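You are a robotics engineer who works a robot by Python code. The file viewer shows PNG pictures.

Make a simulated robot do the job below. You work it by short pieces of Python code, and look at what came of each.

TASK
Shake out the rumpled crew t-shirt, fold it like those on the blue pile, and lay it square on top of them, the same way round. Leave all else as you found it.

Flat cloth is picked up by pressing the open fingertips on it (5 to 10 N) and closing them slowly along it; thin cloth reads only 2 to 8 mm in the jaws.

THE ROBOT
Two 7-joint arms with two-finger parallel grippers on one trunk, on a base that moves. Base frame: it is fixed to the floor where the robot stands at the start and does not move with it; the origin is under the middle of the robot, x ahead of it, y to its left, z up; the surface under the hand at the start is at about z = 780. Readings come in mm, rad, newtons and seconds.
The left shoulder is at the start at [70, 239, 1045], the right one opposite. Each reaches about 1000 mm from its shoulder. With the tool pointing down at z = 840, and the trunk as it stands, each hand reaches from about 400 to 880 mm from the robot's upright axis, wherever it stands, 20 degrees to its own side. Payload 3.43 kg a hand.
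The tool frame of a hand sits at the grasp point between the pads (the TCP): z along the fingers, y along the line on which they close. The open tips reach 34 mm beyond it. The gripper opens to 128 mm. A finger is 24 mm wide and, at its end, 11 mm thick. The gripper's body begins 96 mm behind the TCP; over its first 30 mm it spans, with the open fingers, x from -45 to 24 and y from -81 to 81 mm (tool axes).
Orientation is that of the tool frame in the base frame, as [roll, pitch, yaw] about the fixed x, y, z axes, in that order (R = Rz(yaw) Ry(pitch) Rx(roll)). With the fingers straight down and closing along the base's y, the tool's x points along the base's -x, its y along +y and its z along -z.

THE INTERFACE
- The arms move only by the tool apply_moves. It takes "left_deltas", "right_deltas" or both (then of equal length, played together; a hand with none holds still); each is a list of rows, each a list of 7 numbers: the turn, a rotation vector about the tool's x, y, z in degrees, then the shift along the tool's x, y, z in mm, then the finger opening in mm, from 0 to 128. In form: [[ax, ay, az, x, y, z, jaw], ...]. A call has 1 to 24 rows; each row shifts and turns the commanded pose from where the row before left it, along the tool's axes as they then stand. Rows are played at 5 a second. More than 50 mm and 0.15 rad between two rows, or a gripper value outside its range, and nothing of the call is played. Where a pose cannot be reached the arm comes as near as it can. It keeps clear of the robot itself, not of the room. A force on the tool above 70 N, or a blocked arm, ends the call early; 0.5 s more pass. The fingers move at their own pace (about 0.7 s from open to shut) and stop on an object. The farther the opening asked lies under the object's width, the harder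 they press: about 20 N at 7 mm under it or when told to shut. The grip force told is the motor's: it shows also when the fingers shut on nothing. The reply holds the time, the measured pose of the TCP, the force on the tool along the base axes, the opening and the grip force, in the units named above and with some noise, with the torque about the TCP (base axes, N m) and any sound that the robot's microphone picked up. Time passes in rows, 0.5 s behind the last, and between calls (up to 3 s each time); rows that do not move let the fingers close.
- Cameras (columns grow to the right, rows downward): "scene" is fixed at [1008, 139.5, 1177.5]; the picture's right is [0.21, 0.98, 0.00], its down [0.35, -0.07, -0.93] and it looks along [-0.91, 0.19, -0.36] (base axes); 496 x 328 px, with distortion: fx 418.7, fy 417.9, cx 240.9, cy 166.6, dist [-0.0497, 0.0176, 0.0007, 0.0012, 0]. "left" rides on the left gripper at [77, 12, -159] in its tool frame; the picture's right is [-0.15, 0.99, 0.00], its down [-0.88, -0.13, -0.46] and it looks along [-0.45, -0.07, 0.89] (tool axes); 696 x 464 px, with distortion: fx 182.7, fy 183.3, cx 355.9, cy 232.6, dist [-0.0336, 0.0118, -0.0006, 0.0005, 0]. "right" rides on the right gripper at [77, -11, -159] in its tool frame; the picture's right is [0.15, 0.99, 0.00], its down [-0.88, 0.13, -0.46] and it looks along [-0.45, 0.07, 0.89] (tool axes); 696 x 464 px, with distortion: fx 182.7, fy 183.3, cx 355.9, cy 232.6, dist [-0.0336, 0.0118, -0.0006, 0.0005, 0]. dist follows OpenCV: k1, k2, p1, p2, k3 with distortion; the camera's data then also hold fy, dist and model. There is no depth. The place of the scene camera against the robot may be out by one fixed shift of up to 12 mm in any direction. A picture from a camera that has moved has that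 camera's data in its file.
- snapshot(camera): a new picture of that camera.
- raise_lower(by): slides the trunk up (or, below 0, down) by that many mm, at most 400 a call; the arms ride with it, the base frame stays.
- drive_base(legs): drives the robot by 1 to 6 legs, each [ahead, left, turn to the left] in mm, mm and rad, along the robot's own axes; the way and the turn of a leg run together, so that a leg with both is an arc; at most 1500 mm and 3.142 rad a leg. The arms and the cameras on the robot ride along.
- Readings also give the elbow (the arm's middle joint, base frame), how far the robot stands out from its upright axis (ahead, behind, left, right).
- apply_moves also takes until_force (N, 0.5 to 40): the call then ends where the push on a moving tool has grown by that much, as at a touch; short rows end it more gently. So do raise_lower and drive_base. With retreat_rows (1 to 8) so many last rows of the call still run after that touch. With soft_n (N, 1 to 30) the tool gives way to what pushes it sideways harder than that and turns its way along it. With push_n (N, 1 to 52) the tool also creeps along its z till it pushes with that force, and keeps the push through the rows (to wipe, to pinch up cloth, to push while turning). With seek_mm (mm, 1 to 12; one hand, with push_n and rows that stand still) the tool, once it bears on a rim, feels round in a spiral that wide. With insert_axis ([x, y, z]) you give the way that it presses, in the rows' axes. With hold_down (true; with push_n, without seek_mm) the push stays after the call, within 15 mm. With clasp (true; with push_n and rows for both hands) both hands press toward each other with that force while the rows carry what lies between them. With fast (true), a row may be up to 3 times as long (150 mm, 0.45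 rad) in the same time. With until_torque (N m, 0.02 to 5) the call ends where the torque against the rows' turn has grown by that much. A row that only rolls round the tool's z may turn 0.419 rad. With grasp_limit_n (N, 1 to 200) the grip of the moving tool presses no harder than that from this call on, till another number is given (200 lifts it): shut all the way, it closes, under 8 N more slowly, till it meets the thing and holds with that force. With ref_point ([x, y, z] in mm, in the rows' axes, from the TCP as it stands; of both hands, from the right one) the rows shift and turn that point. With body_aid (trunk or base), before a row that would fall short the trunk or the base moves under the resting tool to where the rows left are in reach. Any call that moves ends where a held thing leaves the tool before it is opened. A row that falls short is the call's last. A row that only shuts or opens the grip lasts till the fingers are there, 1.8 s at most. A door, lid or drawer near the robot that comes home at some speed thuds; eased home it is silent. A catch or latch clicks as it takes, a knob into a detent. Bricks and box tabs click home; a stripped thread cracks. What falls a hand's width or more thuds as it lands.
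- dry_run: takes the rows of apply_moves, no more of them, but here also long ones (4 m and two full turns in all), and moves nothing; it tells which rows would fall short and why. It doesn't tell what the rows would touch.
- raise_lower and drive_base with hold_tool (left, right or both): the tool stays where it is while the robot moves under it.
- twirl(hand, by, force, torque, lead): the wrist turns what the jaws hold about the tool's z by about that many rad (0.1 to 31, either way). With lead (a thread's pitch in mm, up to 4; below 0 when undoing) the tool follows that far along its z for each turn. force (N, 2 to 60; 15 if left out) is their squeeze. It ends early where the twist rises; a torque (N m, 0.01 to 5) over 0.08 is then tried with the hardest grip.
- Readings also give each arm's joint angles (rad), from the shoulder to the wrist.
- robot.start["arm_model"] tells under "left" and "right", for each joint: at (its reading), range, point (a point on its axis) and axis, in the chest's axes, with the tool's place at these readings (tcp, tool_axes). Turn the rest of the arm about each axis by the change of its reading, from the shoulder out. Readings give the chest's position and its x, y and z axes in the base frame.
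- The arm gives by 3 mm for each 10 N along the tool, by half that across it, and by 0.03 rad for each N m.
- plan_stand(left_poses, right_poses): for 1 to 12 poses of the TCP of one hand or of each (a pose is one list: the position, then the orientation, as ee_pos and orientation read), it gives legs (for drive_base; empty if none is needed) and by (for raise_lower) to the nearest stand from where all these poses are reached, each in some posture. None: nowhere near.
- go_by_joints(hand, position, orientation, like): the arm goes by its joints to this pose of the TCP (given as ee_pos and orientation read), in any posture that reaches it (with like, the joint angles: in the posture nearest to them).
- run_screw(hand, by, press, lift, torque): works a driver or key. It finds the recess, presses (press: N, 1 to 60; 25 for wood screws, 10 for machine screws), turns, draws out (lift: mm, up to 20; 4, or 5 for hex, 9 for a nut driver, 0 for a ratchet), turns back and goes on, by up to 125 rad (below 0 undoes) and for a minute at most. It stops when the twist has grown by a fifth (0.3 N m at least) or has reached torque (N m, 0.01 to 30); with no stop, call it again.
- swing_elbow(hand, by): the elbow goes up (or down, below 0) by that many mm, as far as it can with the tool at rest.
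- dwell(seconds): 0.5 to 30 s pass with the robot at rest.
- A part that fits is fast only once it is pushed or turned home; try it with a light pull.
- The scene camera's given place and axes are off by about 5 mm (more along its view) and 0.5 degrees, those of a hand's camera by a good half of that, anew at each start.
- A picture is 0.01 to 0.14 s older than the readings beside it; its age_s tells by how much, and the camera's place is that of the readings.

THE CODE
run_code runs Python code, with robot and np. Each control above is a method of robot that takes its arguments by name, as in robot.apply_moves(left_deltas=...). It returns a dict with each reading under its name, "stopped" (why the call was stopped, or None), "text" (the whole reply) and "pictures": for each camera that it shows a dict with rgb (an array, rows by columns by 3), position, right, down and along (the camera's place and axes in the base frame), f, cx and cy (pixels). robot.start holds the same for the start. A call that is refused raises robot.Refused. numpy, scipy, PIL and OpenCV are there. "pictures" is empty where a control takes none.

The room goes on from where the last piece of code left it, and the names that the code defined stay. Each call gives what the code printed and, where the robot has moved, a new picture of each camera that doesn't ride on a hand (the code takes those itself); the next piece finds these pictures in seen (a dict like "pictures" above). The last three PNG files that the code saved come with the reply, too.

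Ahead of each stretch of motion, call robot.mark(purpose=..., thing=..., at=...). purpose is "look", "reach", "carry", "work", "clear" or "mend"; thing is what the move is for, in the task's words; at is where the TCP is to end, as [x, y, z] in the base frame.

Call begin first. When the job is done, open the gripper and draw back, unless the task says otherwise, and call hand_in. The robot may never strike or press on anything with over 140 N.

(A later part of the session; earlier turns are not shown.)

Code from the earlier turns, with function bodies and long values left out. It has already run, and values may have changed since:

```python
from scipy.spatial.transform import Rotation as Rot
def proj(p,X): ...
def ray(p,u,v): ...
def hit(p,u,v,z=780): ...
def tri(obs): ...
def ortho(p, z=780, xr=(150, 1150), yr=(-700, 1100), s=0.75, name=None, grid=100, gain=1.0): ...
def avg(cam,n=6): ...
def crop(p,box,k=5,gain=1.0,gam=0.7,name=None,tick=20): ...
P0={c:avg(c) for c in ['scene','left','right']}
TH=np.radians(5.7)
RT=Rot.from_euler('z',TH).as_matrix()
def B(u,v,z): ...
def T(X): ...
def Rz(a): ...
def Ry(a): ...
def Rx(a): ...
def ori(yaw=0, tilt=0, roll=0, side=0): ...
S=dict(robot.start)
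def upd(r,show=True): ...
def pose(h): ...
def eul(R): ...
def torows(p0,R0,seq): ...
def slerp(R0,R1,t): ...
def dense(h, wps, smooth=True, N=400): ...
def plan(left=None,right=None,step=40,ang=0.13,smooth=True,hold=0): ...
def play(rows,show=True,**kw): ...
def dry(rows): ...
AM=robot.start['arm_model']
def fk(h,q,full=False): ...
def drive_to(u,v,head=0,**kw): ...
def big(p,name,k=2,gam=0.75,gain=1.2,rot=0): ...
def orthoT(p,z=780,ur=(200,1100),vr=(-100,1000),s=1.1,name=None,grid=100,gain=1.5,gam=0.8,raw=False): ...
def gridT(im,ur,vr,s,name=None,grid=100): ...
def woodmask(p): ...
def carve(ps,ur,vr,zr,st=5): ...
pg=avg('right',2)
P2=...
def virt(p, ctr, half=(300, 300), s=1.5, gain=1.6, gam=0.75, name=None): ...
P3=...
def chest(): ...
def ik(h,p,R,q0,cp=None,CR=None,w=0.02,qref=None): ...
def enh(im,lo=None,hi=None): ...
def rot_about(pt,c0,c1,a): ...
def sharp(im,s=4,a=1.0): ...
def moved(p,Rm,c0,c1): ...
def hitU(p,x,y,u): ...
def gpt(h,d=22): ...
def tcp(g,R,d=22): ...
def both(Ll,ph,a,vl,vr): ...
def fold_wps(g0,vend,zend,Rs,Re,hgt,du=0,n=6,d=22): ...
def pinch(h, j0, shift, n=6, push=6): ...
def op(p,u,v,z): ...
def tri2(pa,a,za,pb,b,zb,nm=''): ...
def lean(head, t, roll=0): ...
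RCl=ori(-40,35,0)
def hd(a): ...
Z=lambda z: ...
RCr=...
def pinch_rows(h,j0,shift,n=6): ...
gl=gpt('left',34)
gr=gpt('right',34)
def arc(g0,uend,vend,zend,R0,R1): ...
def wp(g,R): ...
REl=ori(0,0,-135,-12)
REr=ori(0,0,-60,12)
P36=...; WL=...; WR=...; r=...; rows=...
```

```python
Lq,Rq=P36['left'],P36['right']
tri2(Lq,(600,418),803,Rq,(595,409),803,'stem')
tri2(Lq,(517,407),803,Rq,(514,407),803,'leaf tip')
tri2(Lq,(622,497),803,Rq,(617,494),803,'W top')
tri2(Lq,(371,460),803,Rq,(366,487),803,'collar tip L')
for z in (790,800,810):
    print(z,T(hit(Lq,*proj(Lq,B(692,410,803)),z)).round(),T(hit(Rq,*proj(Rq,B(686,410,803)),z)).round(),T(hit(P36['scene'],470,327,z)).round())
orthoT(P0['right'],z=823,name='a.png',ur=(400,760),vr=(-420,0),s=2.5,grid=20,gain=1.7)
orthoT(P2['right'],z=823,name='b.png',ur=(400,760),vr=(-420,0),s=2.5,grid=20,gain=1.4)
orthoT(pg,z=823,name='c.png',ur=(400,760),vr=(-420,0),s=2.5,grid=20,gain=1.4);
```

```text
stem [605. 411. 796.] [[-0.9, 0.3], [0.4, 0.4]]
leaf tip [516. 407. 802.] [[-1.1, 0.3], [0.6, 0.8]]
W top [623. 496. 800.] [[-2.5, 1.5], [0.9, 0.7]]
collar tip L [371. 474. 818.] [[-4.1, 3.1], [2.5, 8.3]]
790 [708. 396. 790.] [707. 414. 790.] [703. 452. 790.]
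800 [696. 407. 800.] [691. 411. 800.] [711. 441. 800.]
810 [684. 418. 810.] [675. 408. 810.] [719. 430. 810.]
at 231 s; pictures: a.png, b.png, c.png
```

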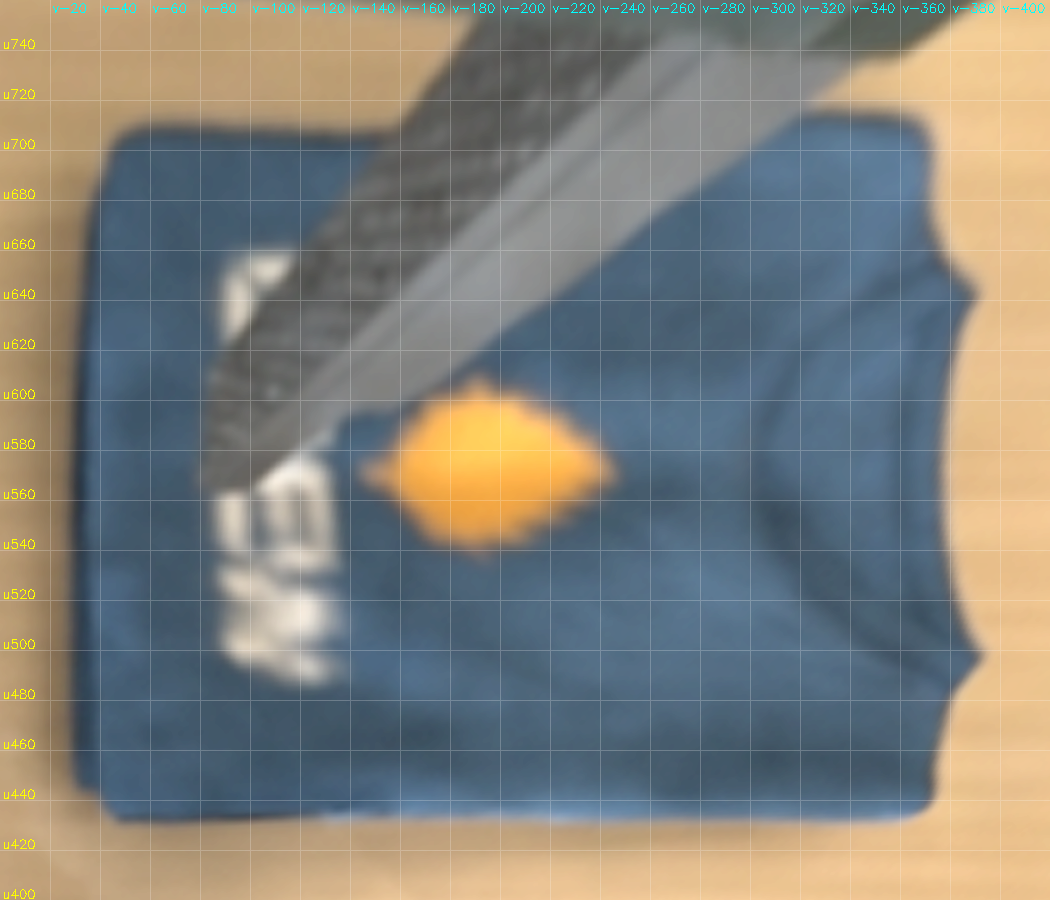

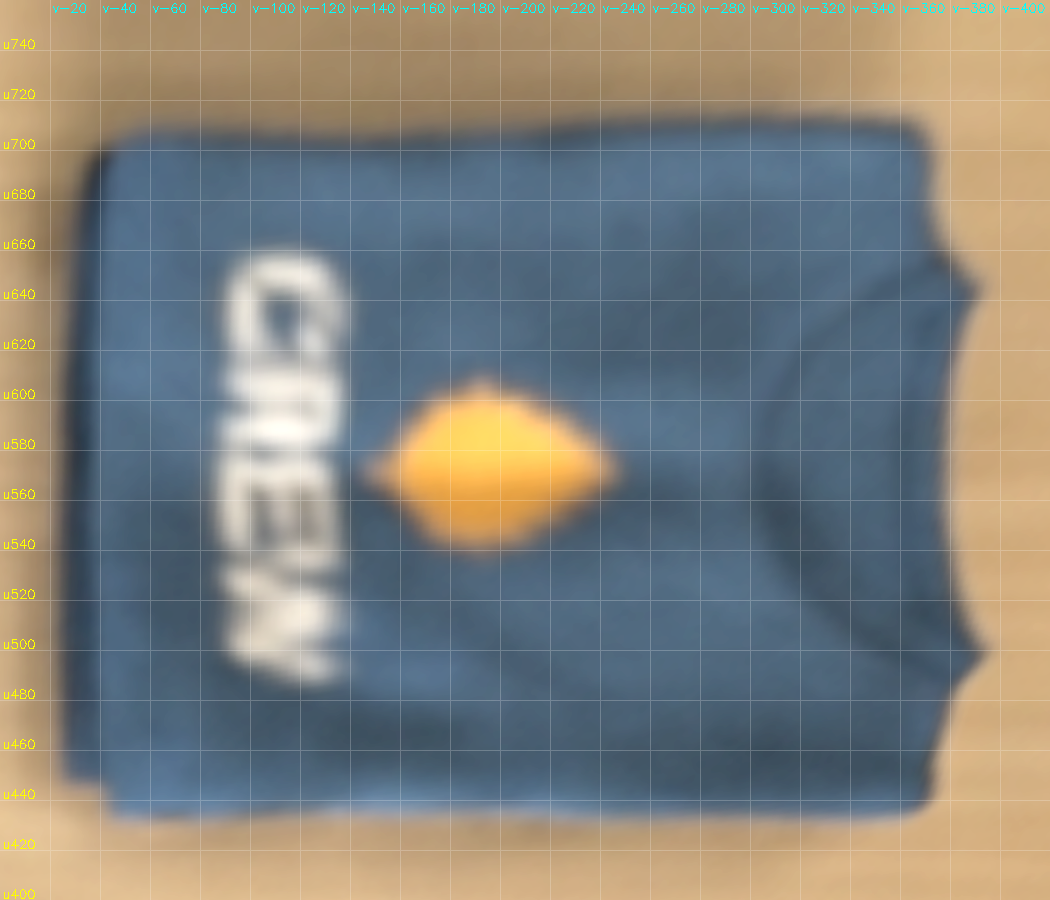

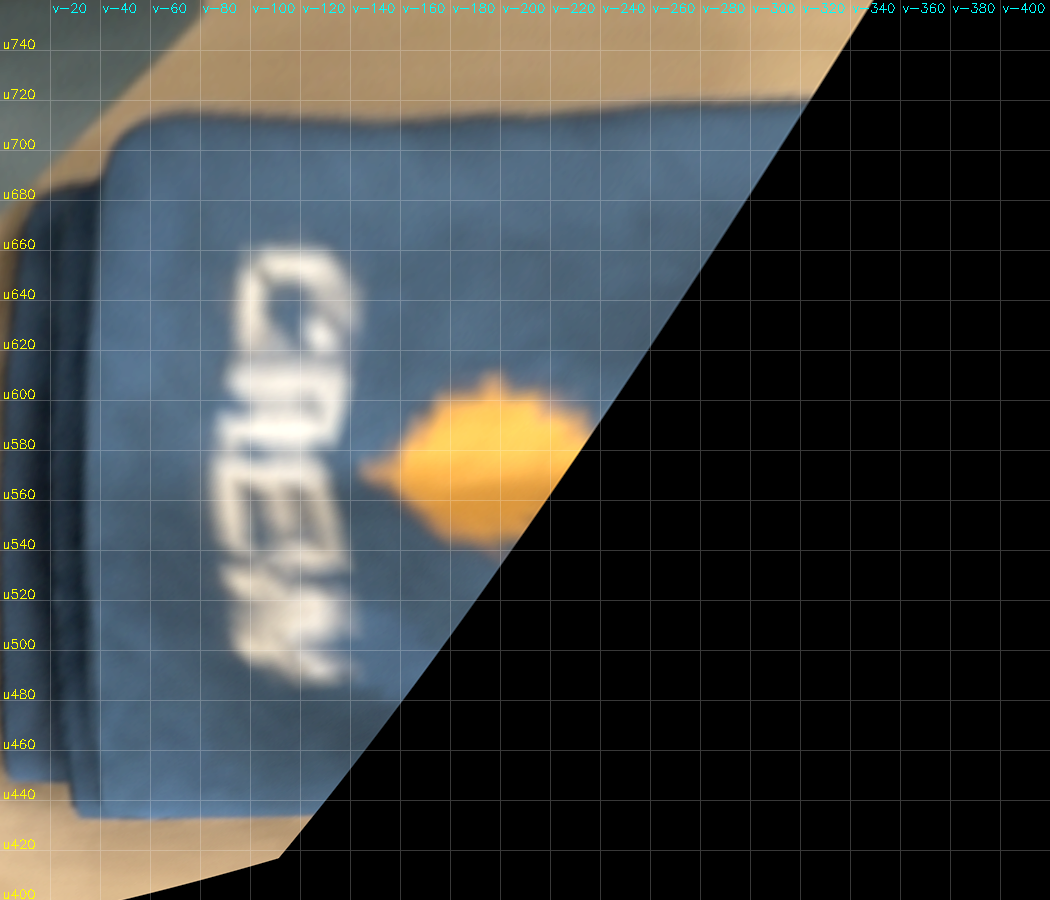

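```python
gl=gpt('left',34); gr=gpt('right',34); print(gl,gr)
robot.mark(purpose='work',thing='crew t-shirt (match the length of the pile)',at=wp(gr+[-30,-2,-4],REr)[0].tolist())
play(plan(left=[wp((371,gl[1]+4,807),REl)],right=[wp((371,gr[1]-2,807),REr)],step=10))
P37={c:avg(c,3) for c in ['right','left','scene']}
orthoT(P37['left'],z=801,name='a.png',ur=(300,760),vr=(220,660),s=2.3,grid=20)
orthoT(P37['right'],z=801,name='b.png',ur=(300,760),vr=(220,660),s=2.3,grid=20)
crop(P37['scene'],(230,180,496,328),5,2.5,name='c.png');
```

```text
[399.14115923 530.02623686 815.74725419] [402.94204468 331.05646078 810.8427433 ]
stopped: None t 232.7 base [-98.8, 418.2, 0.108] chest z 1149.6
  left uvz [373.5 540.4 840.2] F [1.5, -0.7, 0.1] open 4.0 19.7 q [ 1.23  0.72 -1.42  2.33  1.33 -1.48 -0.78]
  right uvz [371.6 321.5 839.6] F [-0.2, 0.4, -0.9] open 4.0 20.3 q [ 1.54  0.69 -1.8   2.34 -1.79  1.2  -0.41]
at 233 s; pictures: scene, a.png, b.png, c.png
```

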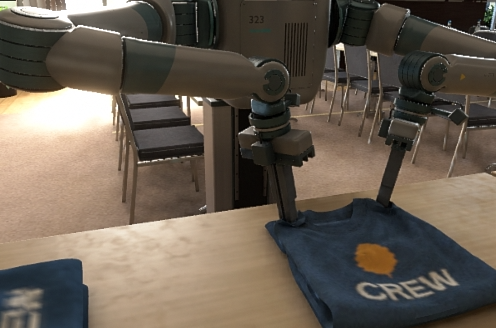

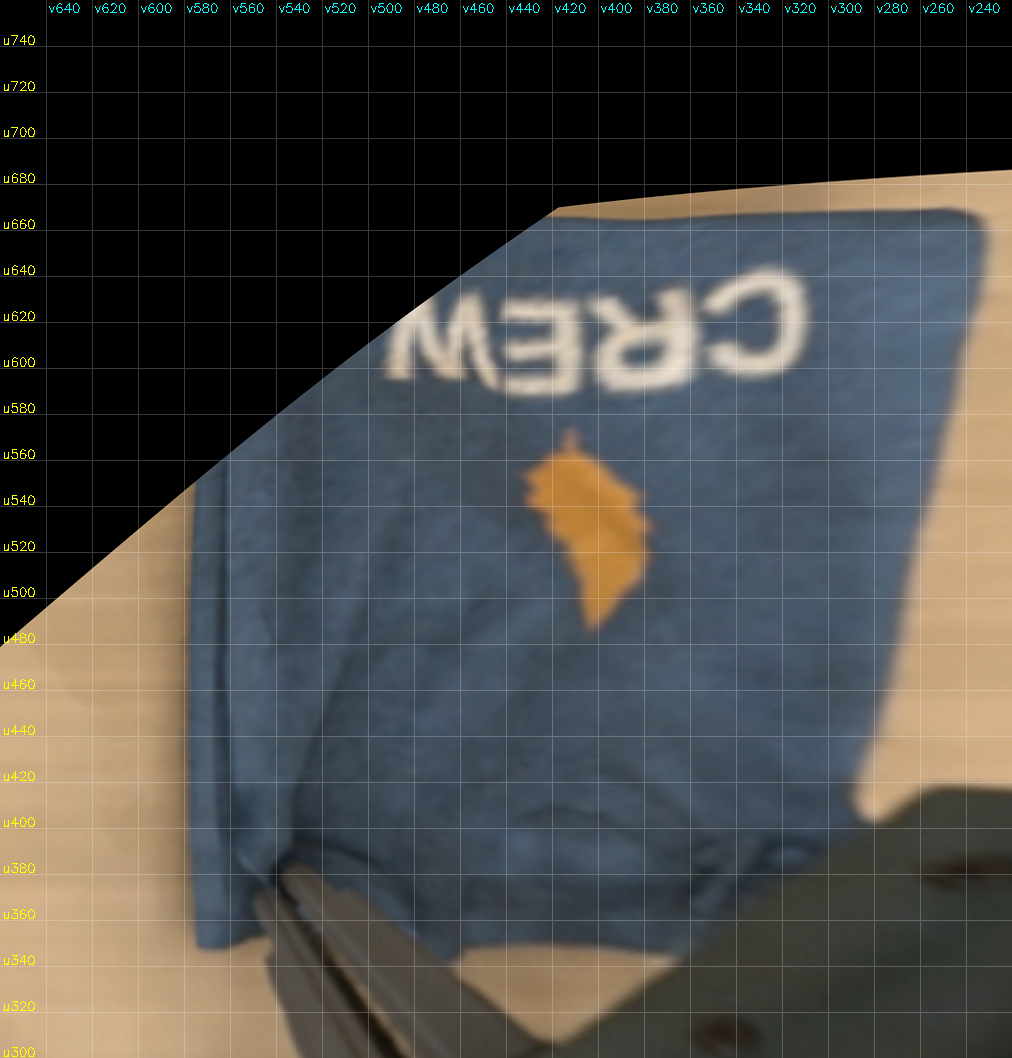

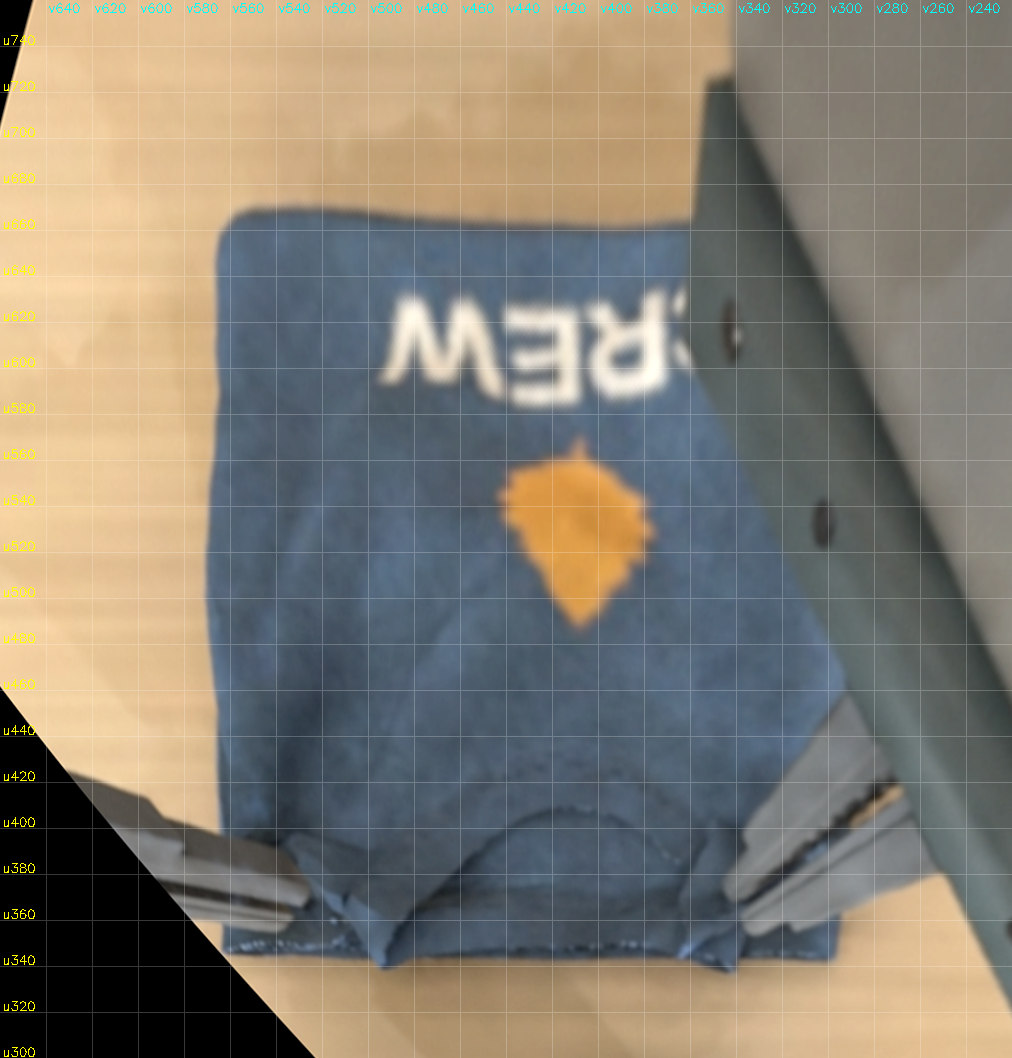

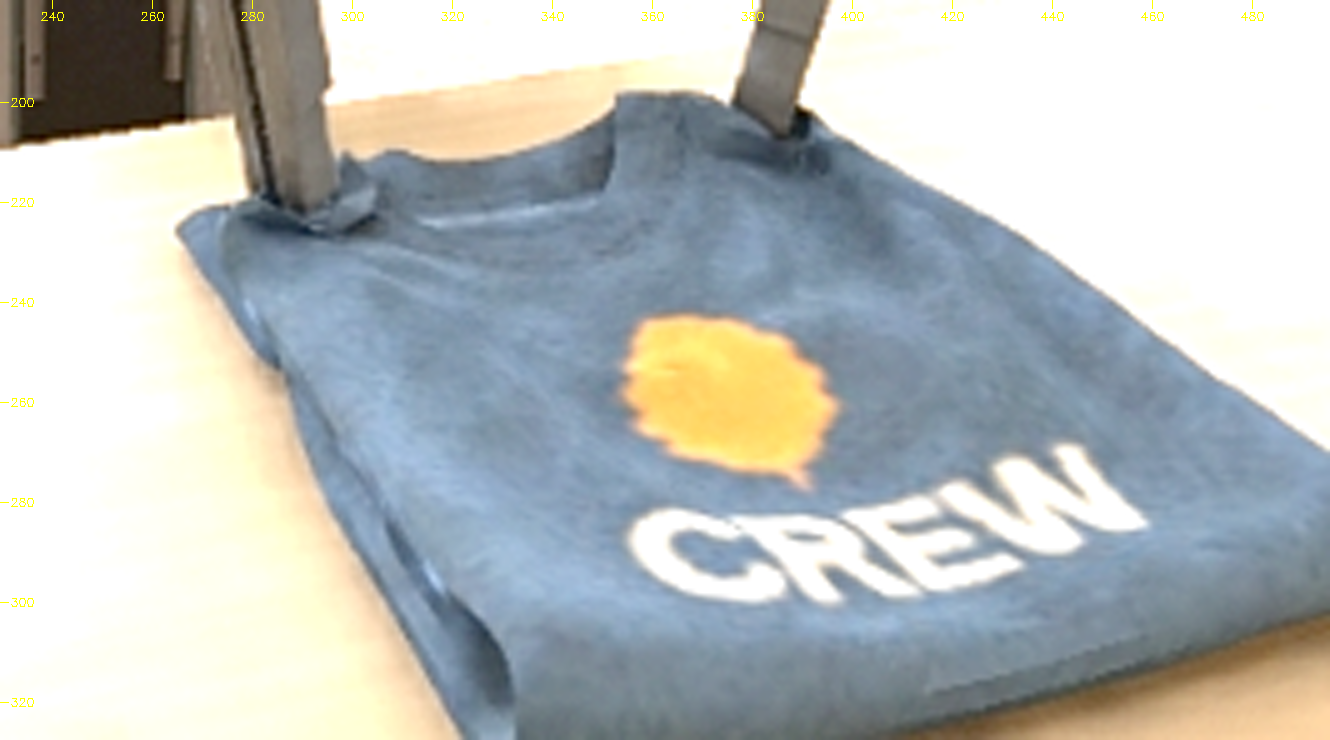

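```python
robot.mark(purpose='carry',thing='folded t-shirt (to the table edge, for a grip under it)',at=(pose('right')[0]+RT@[-140,0,0]).tolist())
bu=T(S['robot x, y, heading'][:2]+[0]); r=drive_to(bu[0]-138,bu[1],np.degrees(S['robot x, y, heading'][2]-TH))
P38={c:avg(c,3) for c in ['right','left','scene']}
orthoT(P38['left'],z=783,name='a.png',ur=(150,600),vr=(220,660),s=2.3,grid=20)
orthoT(P38['right'],z=783,name='b.png',ur=(150,600),vr=(220,660),s=2.3,grid=20)
crop(P38['scene'],(210,150,460,300),5,2.5,name='c.png');
```

```text
stopped: None t 234.6 base [-237.1, 401.0, 0.11] chest z 1150.4
  left uvz [233.3 539.2 840.4] F [0.0, -0.6, -0.3] open 4.0 20.3 q [ 1.23  0.72 -1.42  2.33  1.33 -1.48 -0.78]
  right uvz [231.2 321.5 841.4] F [0.2, -0.1, 0.2] open 4.0 20.2 q [ 1.54  0.69 -1.8   2.34 -1.79  1.2  -0.41]
at 235 s; pictures: scene, a.png, b.png, c.png
```

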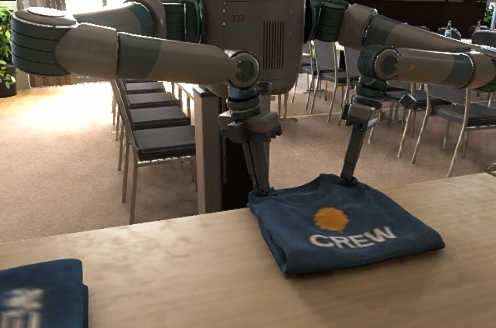

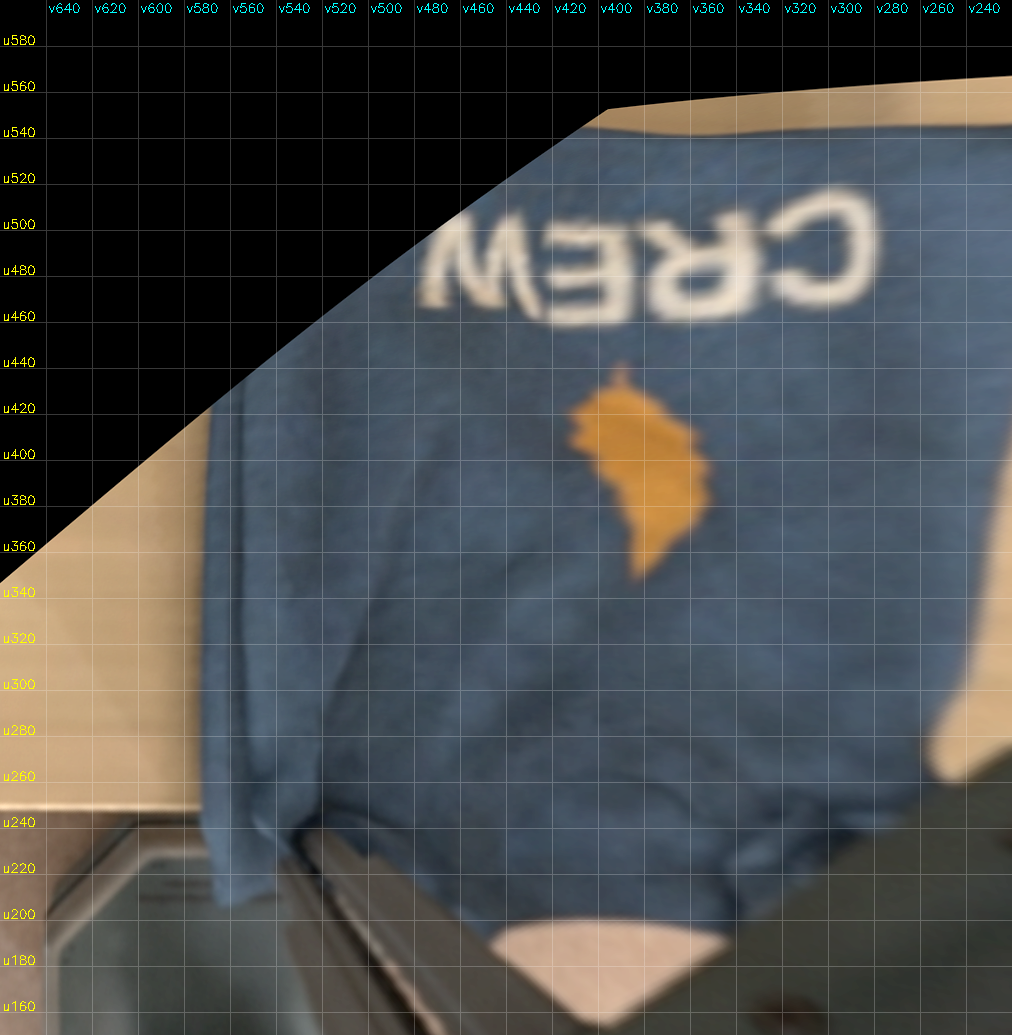

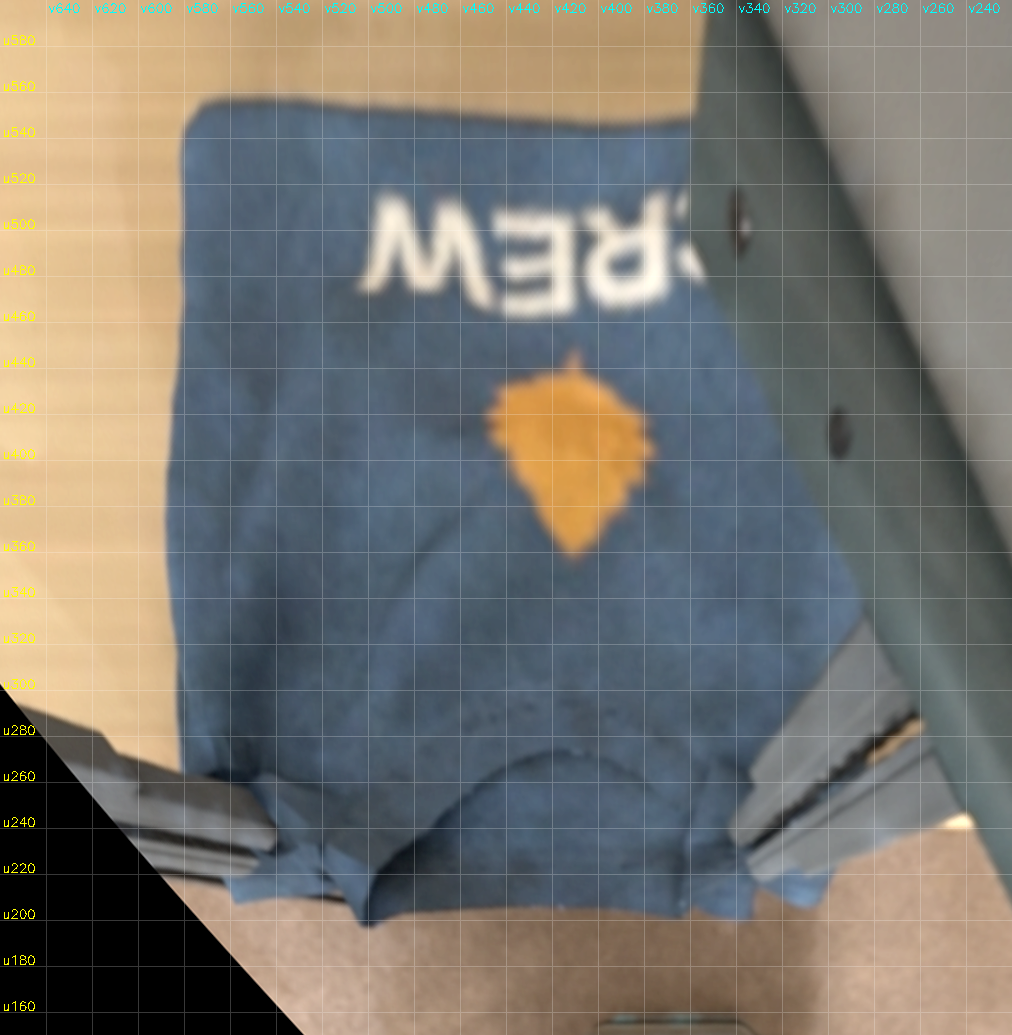

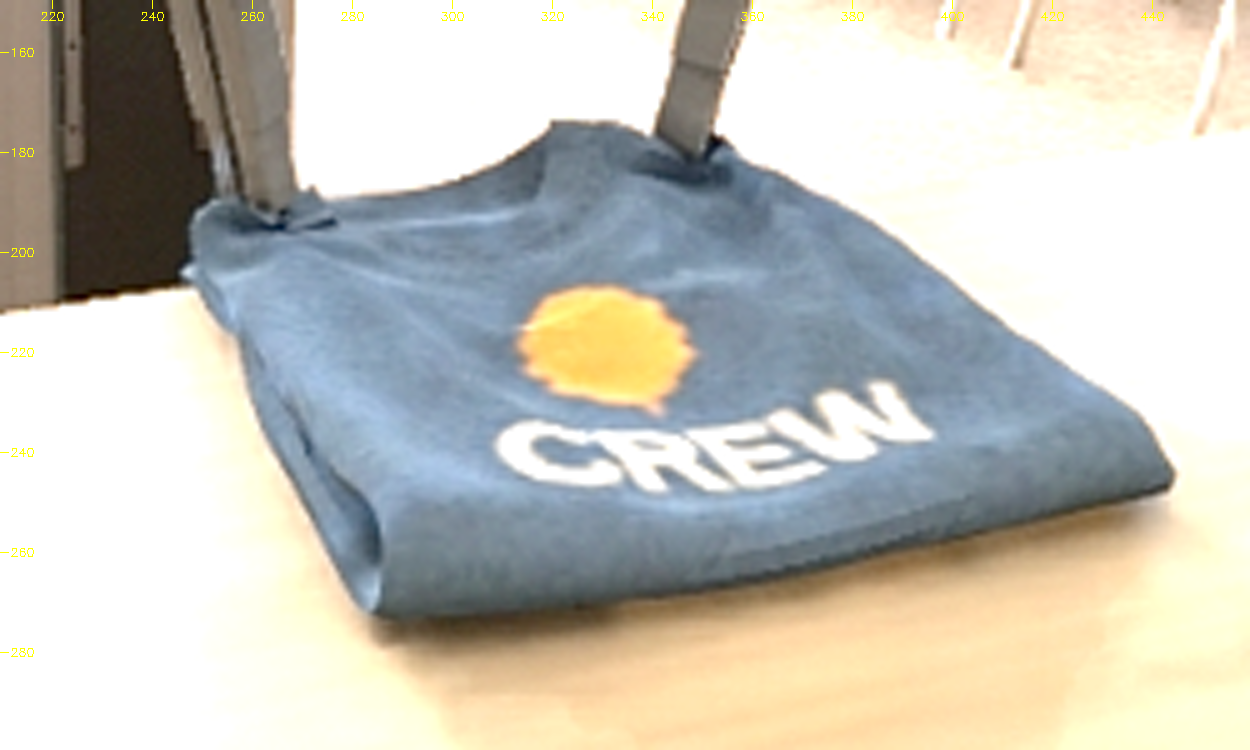

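```python
def chest_at(u,v,head,z): return B(u,v,z),RT@Rz(head)
def about(axis,a): return RT@Rot.from_rotvec(np.array(axis,float)*np.radians(a)).as_matrix()@RT.T
GL=ori(-58,82,90); 
def margin(h,q):
    rg=np.array(AM[h]['range']); return min((q-rg[:,0]).min(),(rg[:,1]-q).min())
for nm,GR in(('inner',ori(-10,80,-90)),('outer',ori(-10,80,-270))):
  print(nm)
  for h,G,gp_,pp in(('left',GL,(228,535,790),(468,-350,835)),('right',GR,(232,330,790),(672,-350,835))):
    q=np.array(S[h+'_joint angles']); p0,R0=pose(h); out=[]
    cp,CR=chest_at(-400,500,0,1150)
    p0=p0+RT@[-204,75,0]
    for a in np.linspace(0,1,8)[1:]:
        q,e1,e2=ik(h,p0*(1-a)+a*tcp(np.array(gp_,float),G,20),slerp(R0,G,a),q,cp,CR)
    print(' ',h,'pick',q.round(2),round(e1,1),round(e2,2))
    Gh=about([0,1,0],55)@G
    for a in np.linspace(0,1,5)[1:]:
        Rr=slerp(G,Gh,a); q,e1,e2=ik(h,tcp(np.array(gp_,float)+a*np.array([100,0,370]),Rr,20),Rr,q,cp,CR)
    print(' ',h,'hang',q.round(2),round(e1,1),round(e2,2))
    cp2,CR2=chest_at(-50,-480,25,1150)
    pa=CR2@(CR.T@(tcp(np.array(gp_,float)+[100,0,370],Gh,20)-cp))+cp2; Ra=CR2@CR.T@Gh
    Gs=about([0,0,1],90)@Gh; pb=tcp(np.array([pp[0],-75,1160.]),Gs,20)
    for a in np.linspace(0,1,5)[1:]:
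        q,e1,e2=ik(h,pa*(1-a)+a*pb,slerp(Ra,Gs,a),q,cp2,CR2)
    print(' ',h,'start',q.round(2),round(e1,1),round(e2,2),'elbow',T(CR2@fk(h,q,True)[2][3]+cp2).round())
    Ge=about([0,0,1],90)@about([0,1,0],22)@G
    for a in np.linspace(0,1,5)[1:]:
        q,e1,e2=ik(h,pb*(1-a)+a*tcp(np.array(pp,float),Ge,20),slerp(Gs,Ge,a),q,cp2,CR2)
    print(' ',h,'end',q.round(2),round(e1,1),round(e2,2),'elbow',T(CR2@fk(h,q,True)[2][3]+cp2).round(),'axis',T(Ge[:,2]).round(2))
orthoT(P2['right'],z=780,name='a.png',ur=(0,1500),vr=(-1600,100),s=0.7,grid=100)
orthoT(P3['left'],z=780,name='b.png',ur=(0,1500),vr=(-1600,100),s=0.7,grid=100);
```

```text
inner
  left pick [ 0.65  0.74 -1.17  1.78  2.39 -0.06  0.06] 0.0 0.0
  left hang [ 2.04  0.58 -2.02  1.4   2.85 -0.74  1.44] 0.0 0.0
  left start [ 2.66  0.62 -2.56  1.98  2.06 -0.38  2.99] 28.1 0.41 elbow [ -16.   55. 1458.]
  left end [ 2.39 -0.39 -2.56  1.83  2.37 -0.29  2.99] 76.7 1.03 elbow [ 246. -280. 1416.] axis [ 0.84  0.43 -0.33]
  right pick [ 1.55  0.13 -2.56  2.03 -2.85  1.92  1.09] 10.5 0.14
  right hang [ 2.23  0.38 -2.01  1.45 -1.4   1.4  -0.54] 0.0 0.0
  right start [ 1.94 -0.04 -1.68  0.6  -1.22  1.34 -1.97] 0.0 0.0 elbow [ 453. -457. 1301.]
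  right end [ 1.26  0.95 -1.62  1.71 -1.41  0.31 -2.09] 0.0 0.0 elbow [ 490. -857. 1065.] axis [ 0.17  0.83 -0.52]
outer
  left pick [ 0.65  0.74 -1.17  1.78  2.39 -0.06  0.06] 0.0 0.0
  left hang [ 2.04  0.58 -2.02  1.4   2.85 -0.74  1.44] 0.0 0.0
  left start [ 2.66  0.62 -2.56  1.98  2.06 -0.38  2.99] 28.1 0.41 elbow [ -16.   55. 1458.]
  left end [ 2.39 -0.39 -2.56  1.83  2.37 -0.29  2.99] 76.7 1.03 elbow [ 246. -280. 1416.] axis [ 0.84  0.43 -0.33]
  right pick [ 1.55  0.13 -2.56  2.03 -2.85  1.92 -2.05] 10.5 0.14
  right hang [ 2.56  0.2  -2.56  1.85 -1.63  0.8  -2.99] 30.1 0.4
  right start [ 2.23  0.06 -2.56  1.11 -2.85 -0.61 -2.71] 15.1 0.47 elbow [ 438. -527. 1391.]
  right end [ 1.93  0.62 -2.56  1.71 -2.85 -0.04 -2.99] 25.1 0.38 elbow [ 525. -737. 1252.] axis [ 0.17  0.83 -0.52]
at 235 s; pictures: a.png, b.png
```

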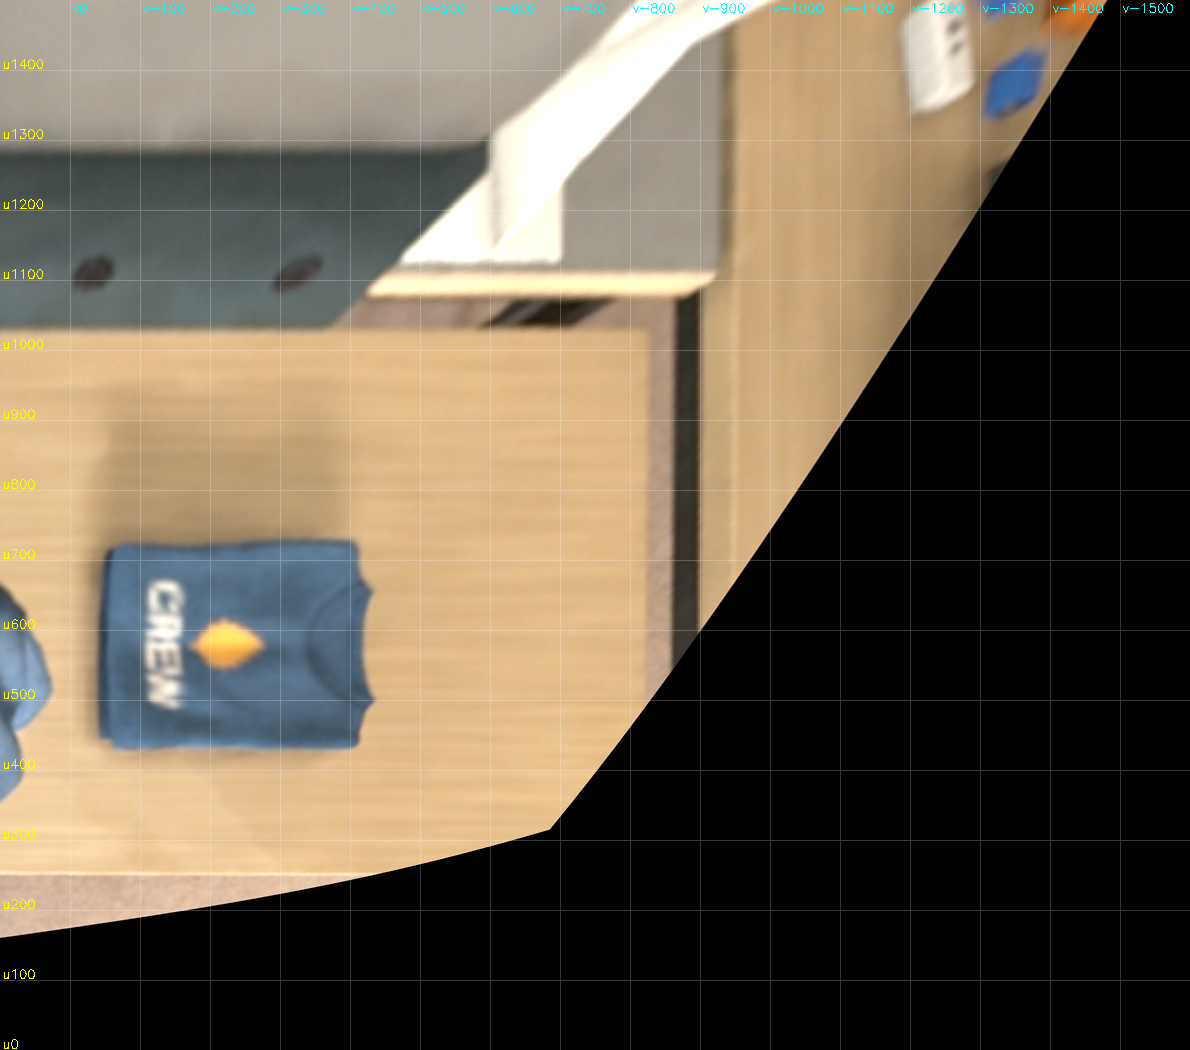

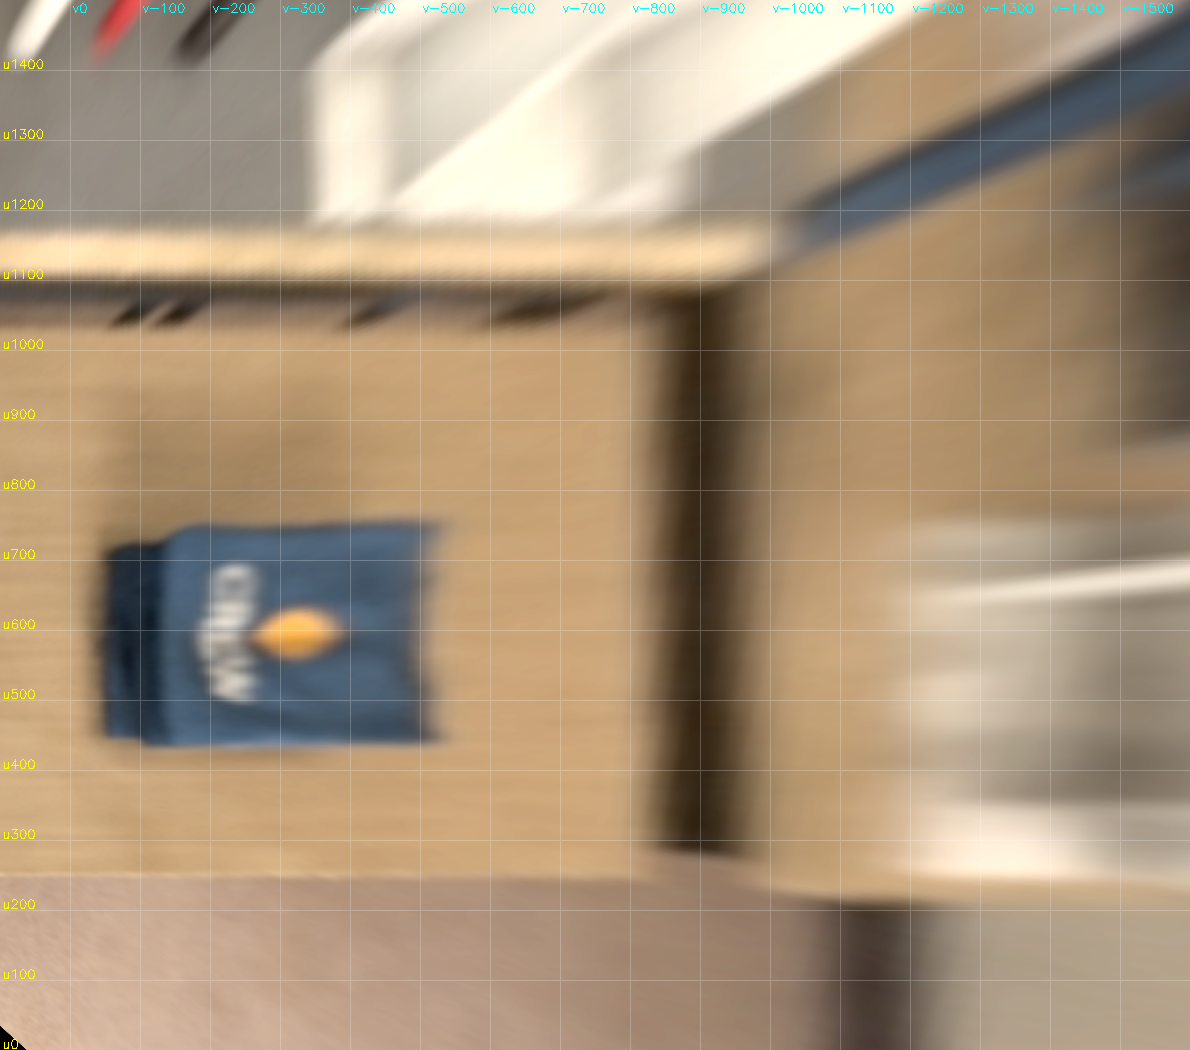

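```python
import itertools,time
def rel(stand,p,R):
    cp,CR=chest_at(*stand); bx,by,bh=S['robot x, y, heading']; c0=np.array([bx,by,S['chest position'][2]]); C0=Rot.from_euler('z',bh).as_matrix()
    return C0@(CR.T@(p-cp))+c0,C0@CR.T@R
def seqs(aL,rL,aR,rR,sp,sh,sq,pitch=10,hang=50,fin=20):
    out={}
    for h,a,ro,g,u_end in(('left',aL,rL,(232,530,790),468),('right',aR,rR,(236,330,790),670)):
        G=ori(a,90-pitch,ro); g=np.array(g,float); Gh=about([0,1,0],hang)@G; Gs=about([0,0,1],90)@Gh
        Ge=about([0,0,1],90)@ori(a,90-pitch-fin,ro); p0,R0=pose(h)
        s=[(p0+RT@[-10,0,90],R0)]
        s+=[rel(sp,tcp(g+[-70,0,40],G,34),G),rel(sp,tcp(g,G,34),G)]
        Gm=slerp(G,Gh,.5)
        s+=[rel(sp,tcp(g+[50,0,180],Gm,34),Gm),rel(sp,tcp(g+[140,0,370],Gh,34),Gh)]
        s+=[rel(sq,tcp(np.array([u_end,-75,1160.]),Gs,34),Gs)]
        Gm=slerp(Gs,Ge,.5)
        s+=[rel(sq,tcp(np.array([u_end,-220,980.]),Gm,34),Gm),rel(sq,tcp(np.array([u_end,-340,835.]),Ge,34),Ge),rel(sq,tcp(np.array([u_end,-410,845.]),Ge,34),Ge)]
        out[h]=torows(p0,R0,[(a_,b_,0) for a_,b_ in s])
    return out
t0=time.time(); res=[]
for sp in [(-460,480,0,1150),(-420,640,-25,1150)]:
  for sq in [(-60,-450,25,1150),(-60,-560,40,1150)]:
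    for aL,rL in [(-58,90),(-58,-90),(-25,90),(-25,-90)]:
        rows=seqs(aL,rL,0,-90,sp,None,sq)
        try: t=robot.dry_run(left_deltas=rows['left'])['text']
        except Exception as e: t=str(e)
        print('L',sp,sq,aL,rL,t[:130])
    for aR,rR in [(-15,-90),(-15,90),(15,-90),(15,90)]:
        rows=seqs(-58,90,aR,rR,sp,None,sq)
        try: t=robot.dry_run(right_deltas=rows['right'])['text']
        except Exception as e: t=str(e)
        print('R',sp,sq,aR,rR,t[:130])
print(time.time()-t0)
```

```text
L (-460, 480, 0, 1150) (-60, -450, 25, 1150) -58 90 left hand would fall short: row 6, 7, 8, 9 (row 6: joint 6, 7 at its end (1 is at the shoulder); short by 29.0 mm and 0.14 rad; th
L (-460, 480, 0, 1150) (-60, -450, 25, 1150) -58 -90 left hand would fall short: row 8, 9 (row 8: the arm would meet the other arm; short by 140.0 mm and 0.279 rad; the last pose is i
L (-460, 480, 0, 1150) (-60, -450, 25, 1150) -25 90 left hand would fall short: row 5, 6, 7, 8, 9 (row 5: joint 3, 7 at its end (1 is at the shoulder); short by 135.0 mm and 0.262 ra
L (-460, 480, 0, 1150) (-60, -450, 25, 1150) -25 -90 left hand would fall short: row 7, 8, 9 (row 7: the arm would meet the other arm; short by 15.0 mm and 0.017 rad; no clear posture
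R (-460, 480, 0, 1150) (-60, -450, 25, 1150) -15 -90 right hand would fall short: row 2, 3 (row 2: joint 4 at its end (1 is at the shoulder); short by 128.0 mm and 0.977 rad; another 
R (-460, 480, 0, 1150) (-60, -450, 25, 1150) -15 90 right hand would fall short: row 2, 3, 5, 6, 7, 8, 9 (row 2: joint 3, 6 at its end (1 is at the shoulder); short by 6.0 mm and 0.1
R (-460, 480, 0, 1150) (-60, -450, 25, 1150) 15 -90 right hand would fall short: row 2, 3, 4, 6 (row 2: joint 4 at its end (1 is at the shoulder); short by 113.0 mm and 0.75 rad; ano
R (-460, 480, 0, 1150) (-60, -450, 25, 1150) 15 90 right hand would fall short: row 2, 3, 4, 5, 6, 7, 8, 9 (row 2: joint 3, 5 at its end (1 is at the shoulder); short by 48.0 mm and
L (-460, 480, 0, 1150) (-60, -560, 40, 1150) -58 90 left hand would fall short: row 8, 9 (row 8: the arm would meet the other arm; short by 189.0 mm and 0.367 rad; the last pose is i
L (-460, 480, 0, 1150) (-60, -560, 40, 1150) -58 -90 left hand would fall short: row 8, 9 (row 8: the arm would meet the robot's body; short by 140.0 mm and 0.279 rad; the last pose i
L (-460, 480, 0, 1150) (-60, -560, 40, 1150) -25 90 left hand would fall short: row 5, 6, 7, 8, 9 (row 5: joint 3, 7 at its end (1 is at the shoulder); short by 135.0 mm and 0.262 ra
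L (-460, 480, 0, 1150) (-60, -560, 40, 1150) -25 -90 left hand would fall short: row 7, 8, 9 (row 7: the arm would meet the other arm; short by 10.0 mm and 0.017 rad; no clear posture
R (-460, 480, 0, 1150) (-60, -560, 40, 1150) -15 -90 right hand would fall short: row 2, 3 (row 2: joint 4 at its end (1 is at the shoulder); short by 128.0 mm and 0.977 rad; another 
R (-460, 480, 0, 1150) (-60, -560, 40, 1150) -15 90 right hand would fall short: row 2, 3, 5, 6, 7, 8, 9 (row 2: joint 3, 6 at its end (1 is at the shoulder); short by 6.0 mm and 0.1
R (-460, 480, 0, 1150) (-60, -560, 40, 1150) 15 -90 right hand would fall short: row 2, 3, 4, 6 (row 2: joint 4 at its end (1 is at the shoulder); short by 113.0 mm and 0.75 rad; ano
R (-460, 480, 0, 1150) (-60, -560, 40, 1150) 15 90 right hand would fall short: row 2, 3, 4, 5, 6, 7, 8, 9 (row 2: joint 3, 5 at its end (1 is at the shoulder); short by 48.0 mm and
L (-420, 640, -25, 1150) (-60, -450, 25, 1150) -58 90 left hand would fall short: row 2, 3, 8, 9 (row 2: joint 4 at its end (1 is at the shoulder); short by 107.0 mm and 1.99 rad; the 
L (-420, 640, -25, 1150) (-60, -450, 25, 1150) -58 -90 left hand would fall short: row 2, 8, 9 (row 2: joint 4 at its end (1 is at the shoulder); short by 103.0 mm and 0.82 rad; the las
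L (-420, 640, -25, 1150) (-60, -450, 25, 1150) -25 90 left hand would fall short: row 2, 3, 5, 6, 7, 8, 9 (row 2: joint 3, 6 at its end (1 is at the shoulder); short by 28.0 mm and 0.4
L (-420, 640, -25, 1150) (-60, -450, 25, 1150) -25 -90 left hand would fall short: row 2, 3, 7, 8, 9 (row 2: joint 4 at its end (1 is at the shoulder); short by 120.0 mm and 1.169 rad; 
R (-420, 640, -25, 1150) (-60, -450, 25, 1150) -15 -90 right hand would fall short: row 2, 3, 4 (row 2: joint 5 at its end (1 is at the shoulder); short by 92.0 mm and 0.506 rad; anothe
R (-420, 640, -25, 1150) (-60, -450, 25, 1150) -15 90 right hand would fall short: row 2, 3, 4, 5, 6, 7, 8, 9 (row 2: joint 3, 5 at its end (1 is at the shoulder); short by 26.0 mm and
R (-420, 640, -25, 1150) (-60, -450, 25, 1150) 15 -90 right hand would fall short: row 6, 7 (row 6: the arm is stretched; short by 19.0 mm and 0.419 rad; another posture of the arm rea
R (-420, 640, -25, 1150) (-60, -450, 25, 1150) 15 90 right hand would fall short: row 6 (row 6: the arm is stretched; short by 19.0 mm and 0.419 rad; another posture of the arm reache
L (-420, 640, -25, 1150) (-60, -560, 40, 1150) -58 90 left hand would fall short: row 2, 3, 8, 9 (row 2: joint 4 at its end (1 is at the shoulder); short by 107.0 mm and 1.99 rad; the 
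L (-420, 640, -25, 1150) (-60, -560, 40, 1150) -58 -90 left hand would fall short: row 2, 8, 9 (row 2: joint 4 at its end (1 is at the shoulder); short by 103.0 mm and 0.82 rad; the las
L (-420, 640, -25, 1150) (-60, -560, 40, 1150) -25 90 left hand would fall short: row 2, 3, 5, 6, 7, 8, 9 (row 2: joint 3, 6 at its end (1 is at the shoulder); short by 28.0 mm and 0.4
L (-420, 640, -25, 1150) (-60, -560, 40, 1150) -25 -90 left hand would fall short: row 2, 3, 7, 8, 9 (row 2: joint 4 at its end (1 is at the shoulder); short by 120.0 mm and 1.169 rad; 
R (-420, 640, -25, 1150) (-60, -560, 40, 1150) -15 -90 right hand would fall short: row 2, 3, 4 (row 2: joint 5 at its end (1 is at the shoulder); short by 92.0 mm and 0.506 rad; anothe
R (-420, 640, -25, 1150) (-60, -560, 40, 1150) -15 90 right hand would fall short: row 2, 3, 4, 5, 6, 7, 8, 9 (row 2: joint 3, 5 at its end (1 is at the shoulder); short by 26.0 mm and
R (-420, 640, -25, 1150) (-60, -560, 40, 1150) 15 -90 right hand would fall short: row 6 (row 6: the arm is stretched; short by 92.0 mm and 0.262 rad; another posture of the arm reache
R (-420, 640, -25, 1150) (-60, -560, 40, 1150) 15 90 right hand would fall short: row 6 (row 6: the arm is stretched; short by 99.0 mm and 0.279 rad; another posture of the arm reache
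47.304160833358765
at 236 s; pictures: scene
```

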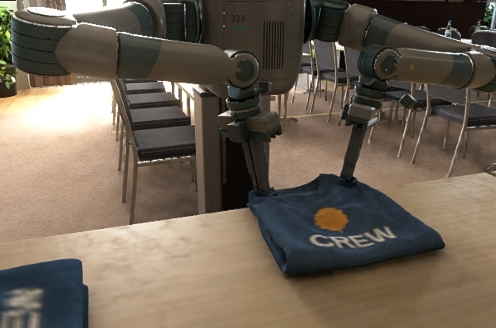

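```python
def seqs2(aL,aR,sp,sq,pitch=38,hang=15,rL=-90,rR=-90,sq2=None):
    out={}; sq2=sq2 or sq
    for h,a,ro,g,u_end in(('left',aL,rL,(238,530,792),468),('right',aR,rR,(240,330,792),670)):
        G=ori(a,90-pitch,ro); g=np.array(g,float); Gh=about([0,1,0],hang)@G; Gs=about([0,0,1],90)@Gh
        Ge=about([0,0,1],90)@G; p0,R0=pose(h)
        s=[(p0+RT@[-10,0,70],R0)]
        s+=[rel(sp,tcp(g+[-70,0,10],G,34),G),rel(sp,tcp(g,G,34),G)]
        s+=[rel(sp,tcp(g+[140,0,370],Gh,34),Gh)]
        s+=[rel(sq,tcp(np.array([u_end,-75,1150.]),Gs,34),Gs)]
        Gm=slerp(Gs,Ge,.5)
        s+=[rel(sq,tcp(np.array([u_end,-220,980.]),Gm,34),Gm),rel(sq2,tcp(np.array([u_end,-340,835.]),Ge,34),Ge),rel(sq2,tcp(np.array([u_end,-410,850.]),Ge,34),Ge)]
        out[h]=torows(p0,R0,[(a_,b_,0) for a_,b_ in s])
    return out
import re
def test(rows):
    t=robot.dry_run(left_deltas=rows['left'],right_deltas=rows['right'])['text']
    return ' | '.join(re.sub(r'\(1 is at the shoulder\)|hand would fall short|; another.*|; the last pose.*|; no clear.*|; with body.*','',l) for l in t.split('\n'))
for aL,aR in [(-35,10),(-50,-10),(-25,-15)]:
  for sp in [(-380,470,0,1150)]:
    for sq in [(-60,-450,30,1150),(-60,-450,30,1260),(-40,-520,45,1260),(-40,-400,15,1260)]:
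        print(aL,aR,sp,sq,test(seqs2(aL,aR,sp,sq)))
```

```text
-35 10 (-380, 470, 0, 1150) (-60, -450, 30, 1150) left : row 8 (row 8: joint 2, 6 at its end ; short by 70.0 mm and 0.0 rad | right : row 2, 3 (row 2: joint 4, 5 at its end ; short by 19.0 mm and 0.122 rad
-35 10 (-380, 470, 0, 1150) (-60, -450, 30, 1260) left : row 8 (row 8: joint 2, 6 at its end ; short by 55.0 mm and 0.0 rad | right : row 2, 3 (row 2: joint 4, 5 at its end ; short by 19.0 mm and 0.122 rad
-35 10 (-380, 470, 0, 1150) (-40, -520, 45, 1260) left : row 7, 8 (row 7: the arm would meet the robot's body; short by 9.0 mm and 0.0 rad | right : row 2, 3 (row 2: joint 4, 5 at its end ; short by 19.0 mm and 0.122 rad
-35 10 (-380, 470, 0, 1150) (-40, -400, 15, 1260) left : row 8 (row 8: joint 2, 6 at its end ; short by 26.0 mm and 0.0 rad | right : row 2, 3 (row 2: joint 4, 5 at its end ; short by 19.0 mm and 0.122 rad
-50 -10 (-380, 470, 0, 1150) (-60, -450, 30, 1150) left : row 8 (row 8: joint 2, 6 at its end ; short by 21.0 mm and 0.0 rad
-50 -10 (-380, 470, 0, 1150) (-60, -450, 30, 1260) left : row 8 (row 8: the arm would meet the robot's body; short by 6.0 mm and 0.0 rad
-50 -10 (-380, 470, 0, 1150) (-40, -520, 45, 1260) left : row 8 (row 8: the arm would meet the robot's body; short by 26.0 mm and 0.0 rad
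-50 -10 (-380, 470, 0, 1150) (-40, -400, 15, 1260) every row is in reach
-25 -15 (-380, 470, 0, 1150) (-60, -450, 30, 1150) left : row 7, 8 (row 7: joint 2, 6 at its end ; short by 33.0 mm and 0.017 rad
-25 -15 (-380, 470, 0, 1150) (-60, -450, 30, 1260) left : row 7, 8 (row 7: joint 2, 6 at its end ; short by 24.0 mm and 0.017 rad
-25 -15 (-380, 470, 0, 1150) (-40, -520, 45, 1260) left : row 7, 8 (row 7: joint 2, 6 at its end ; short by 46.0 mm and 0.035 rad
-25 -15 (-380, 470, 0, 1150) (-40, -400, 15, 1260) left : row 8 (row 8: joint 2, 6 at its end ; short by 48.0 mm and 0.0 rad
at 236 s; pictures: scene
```

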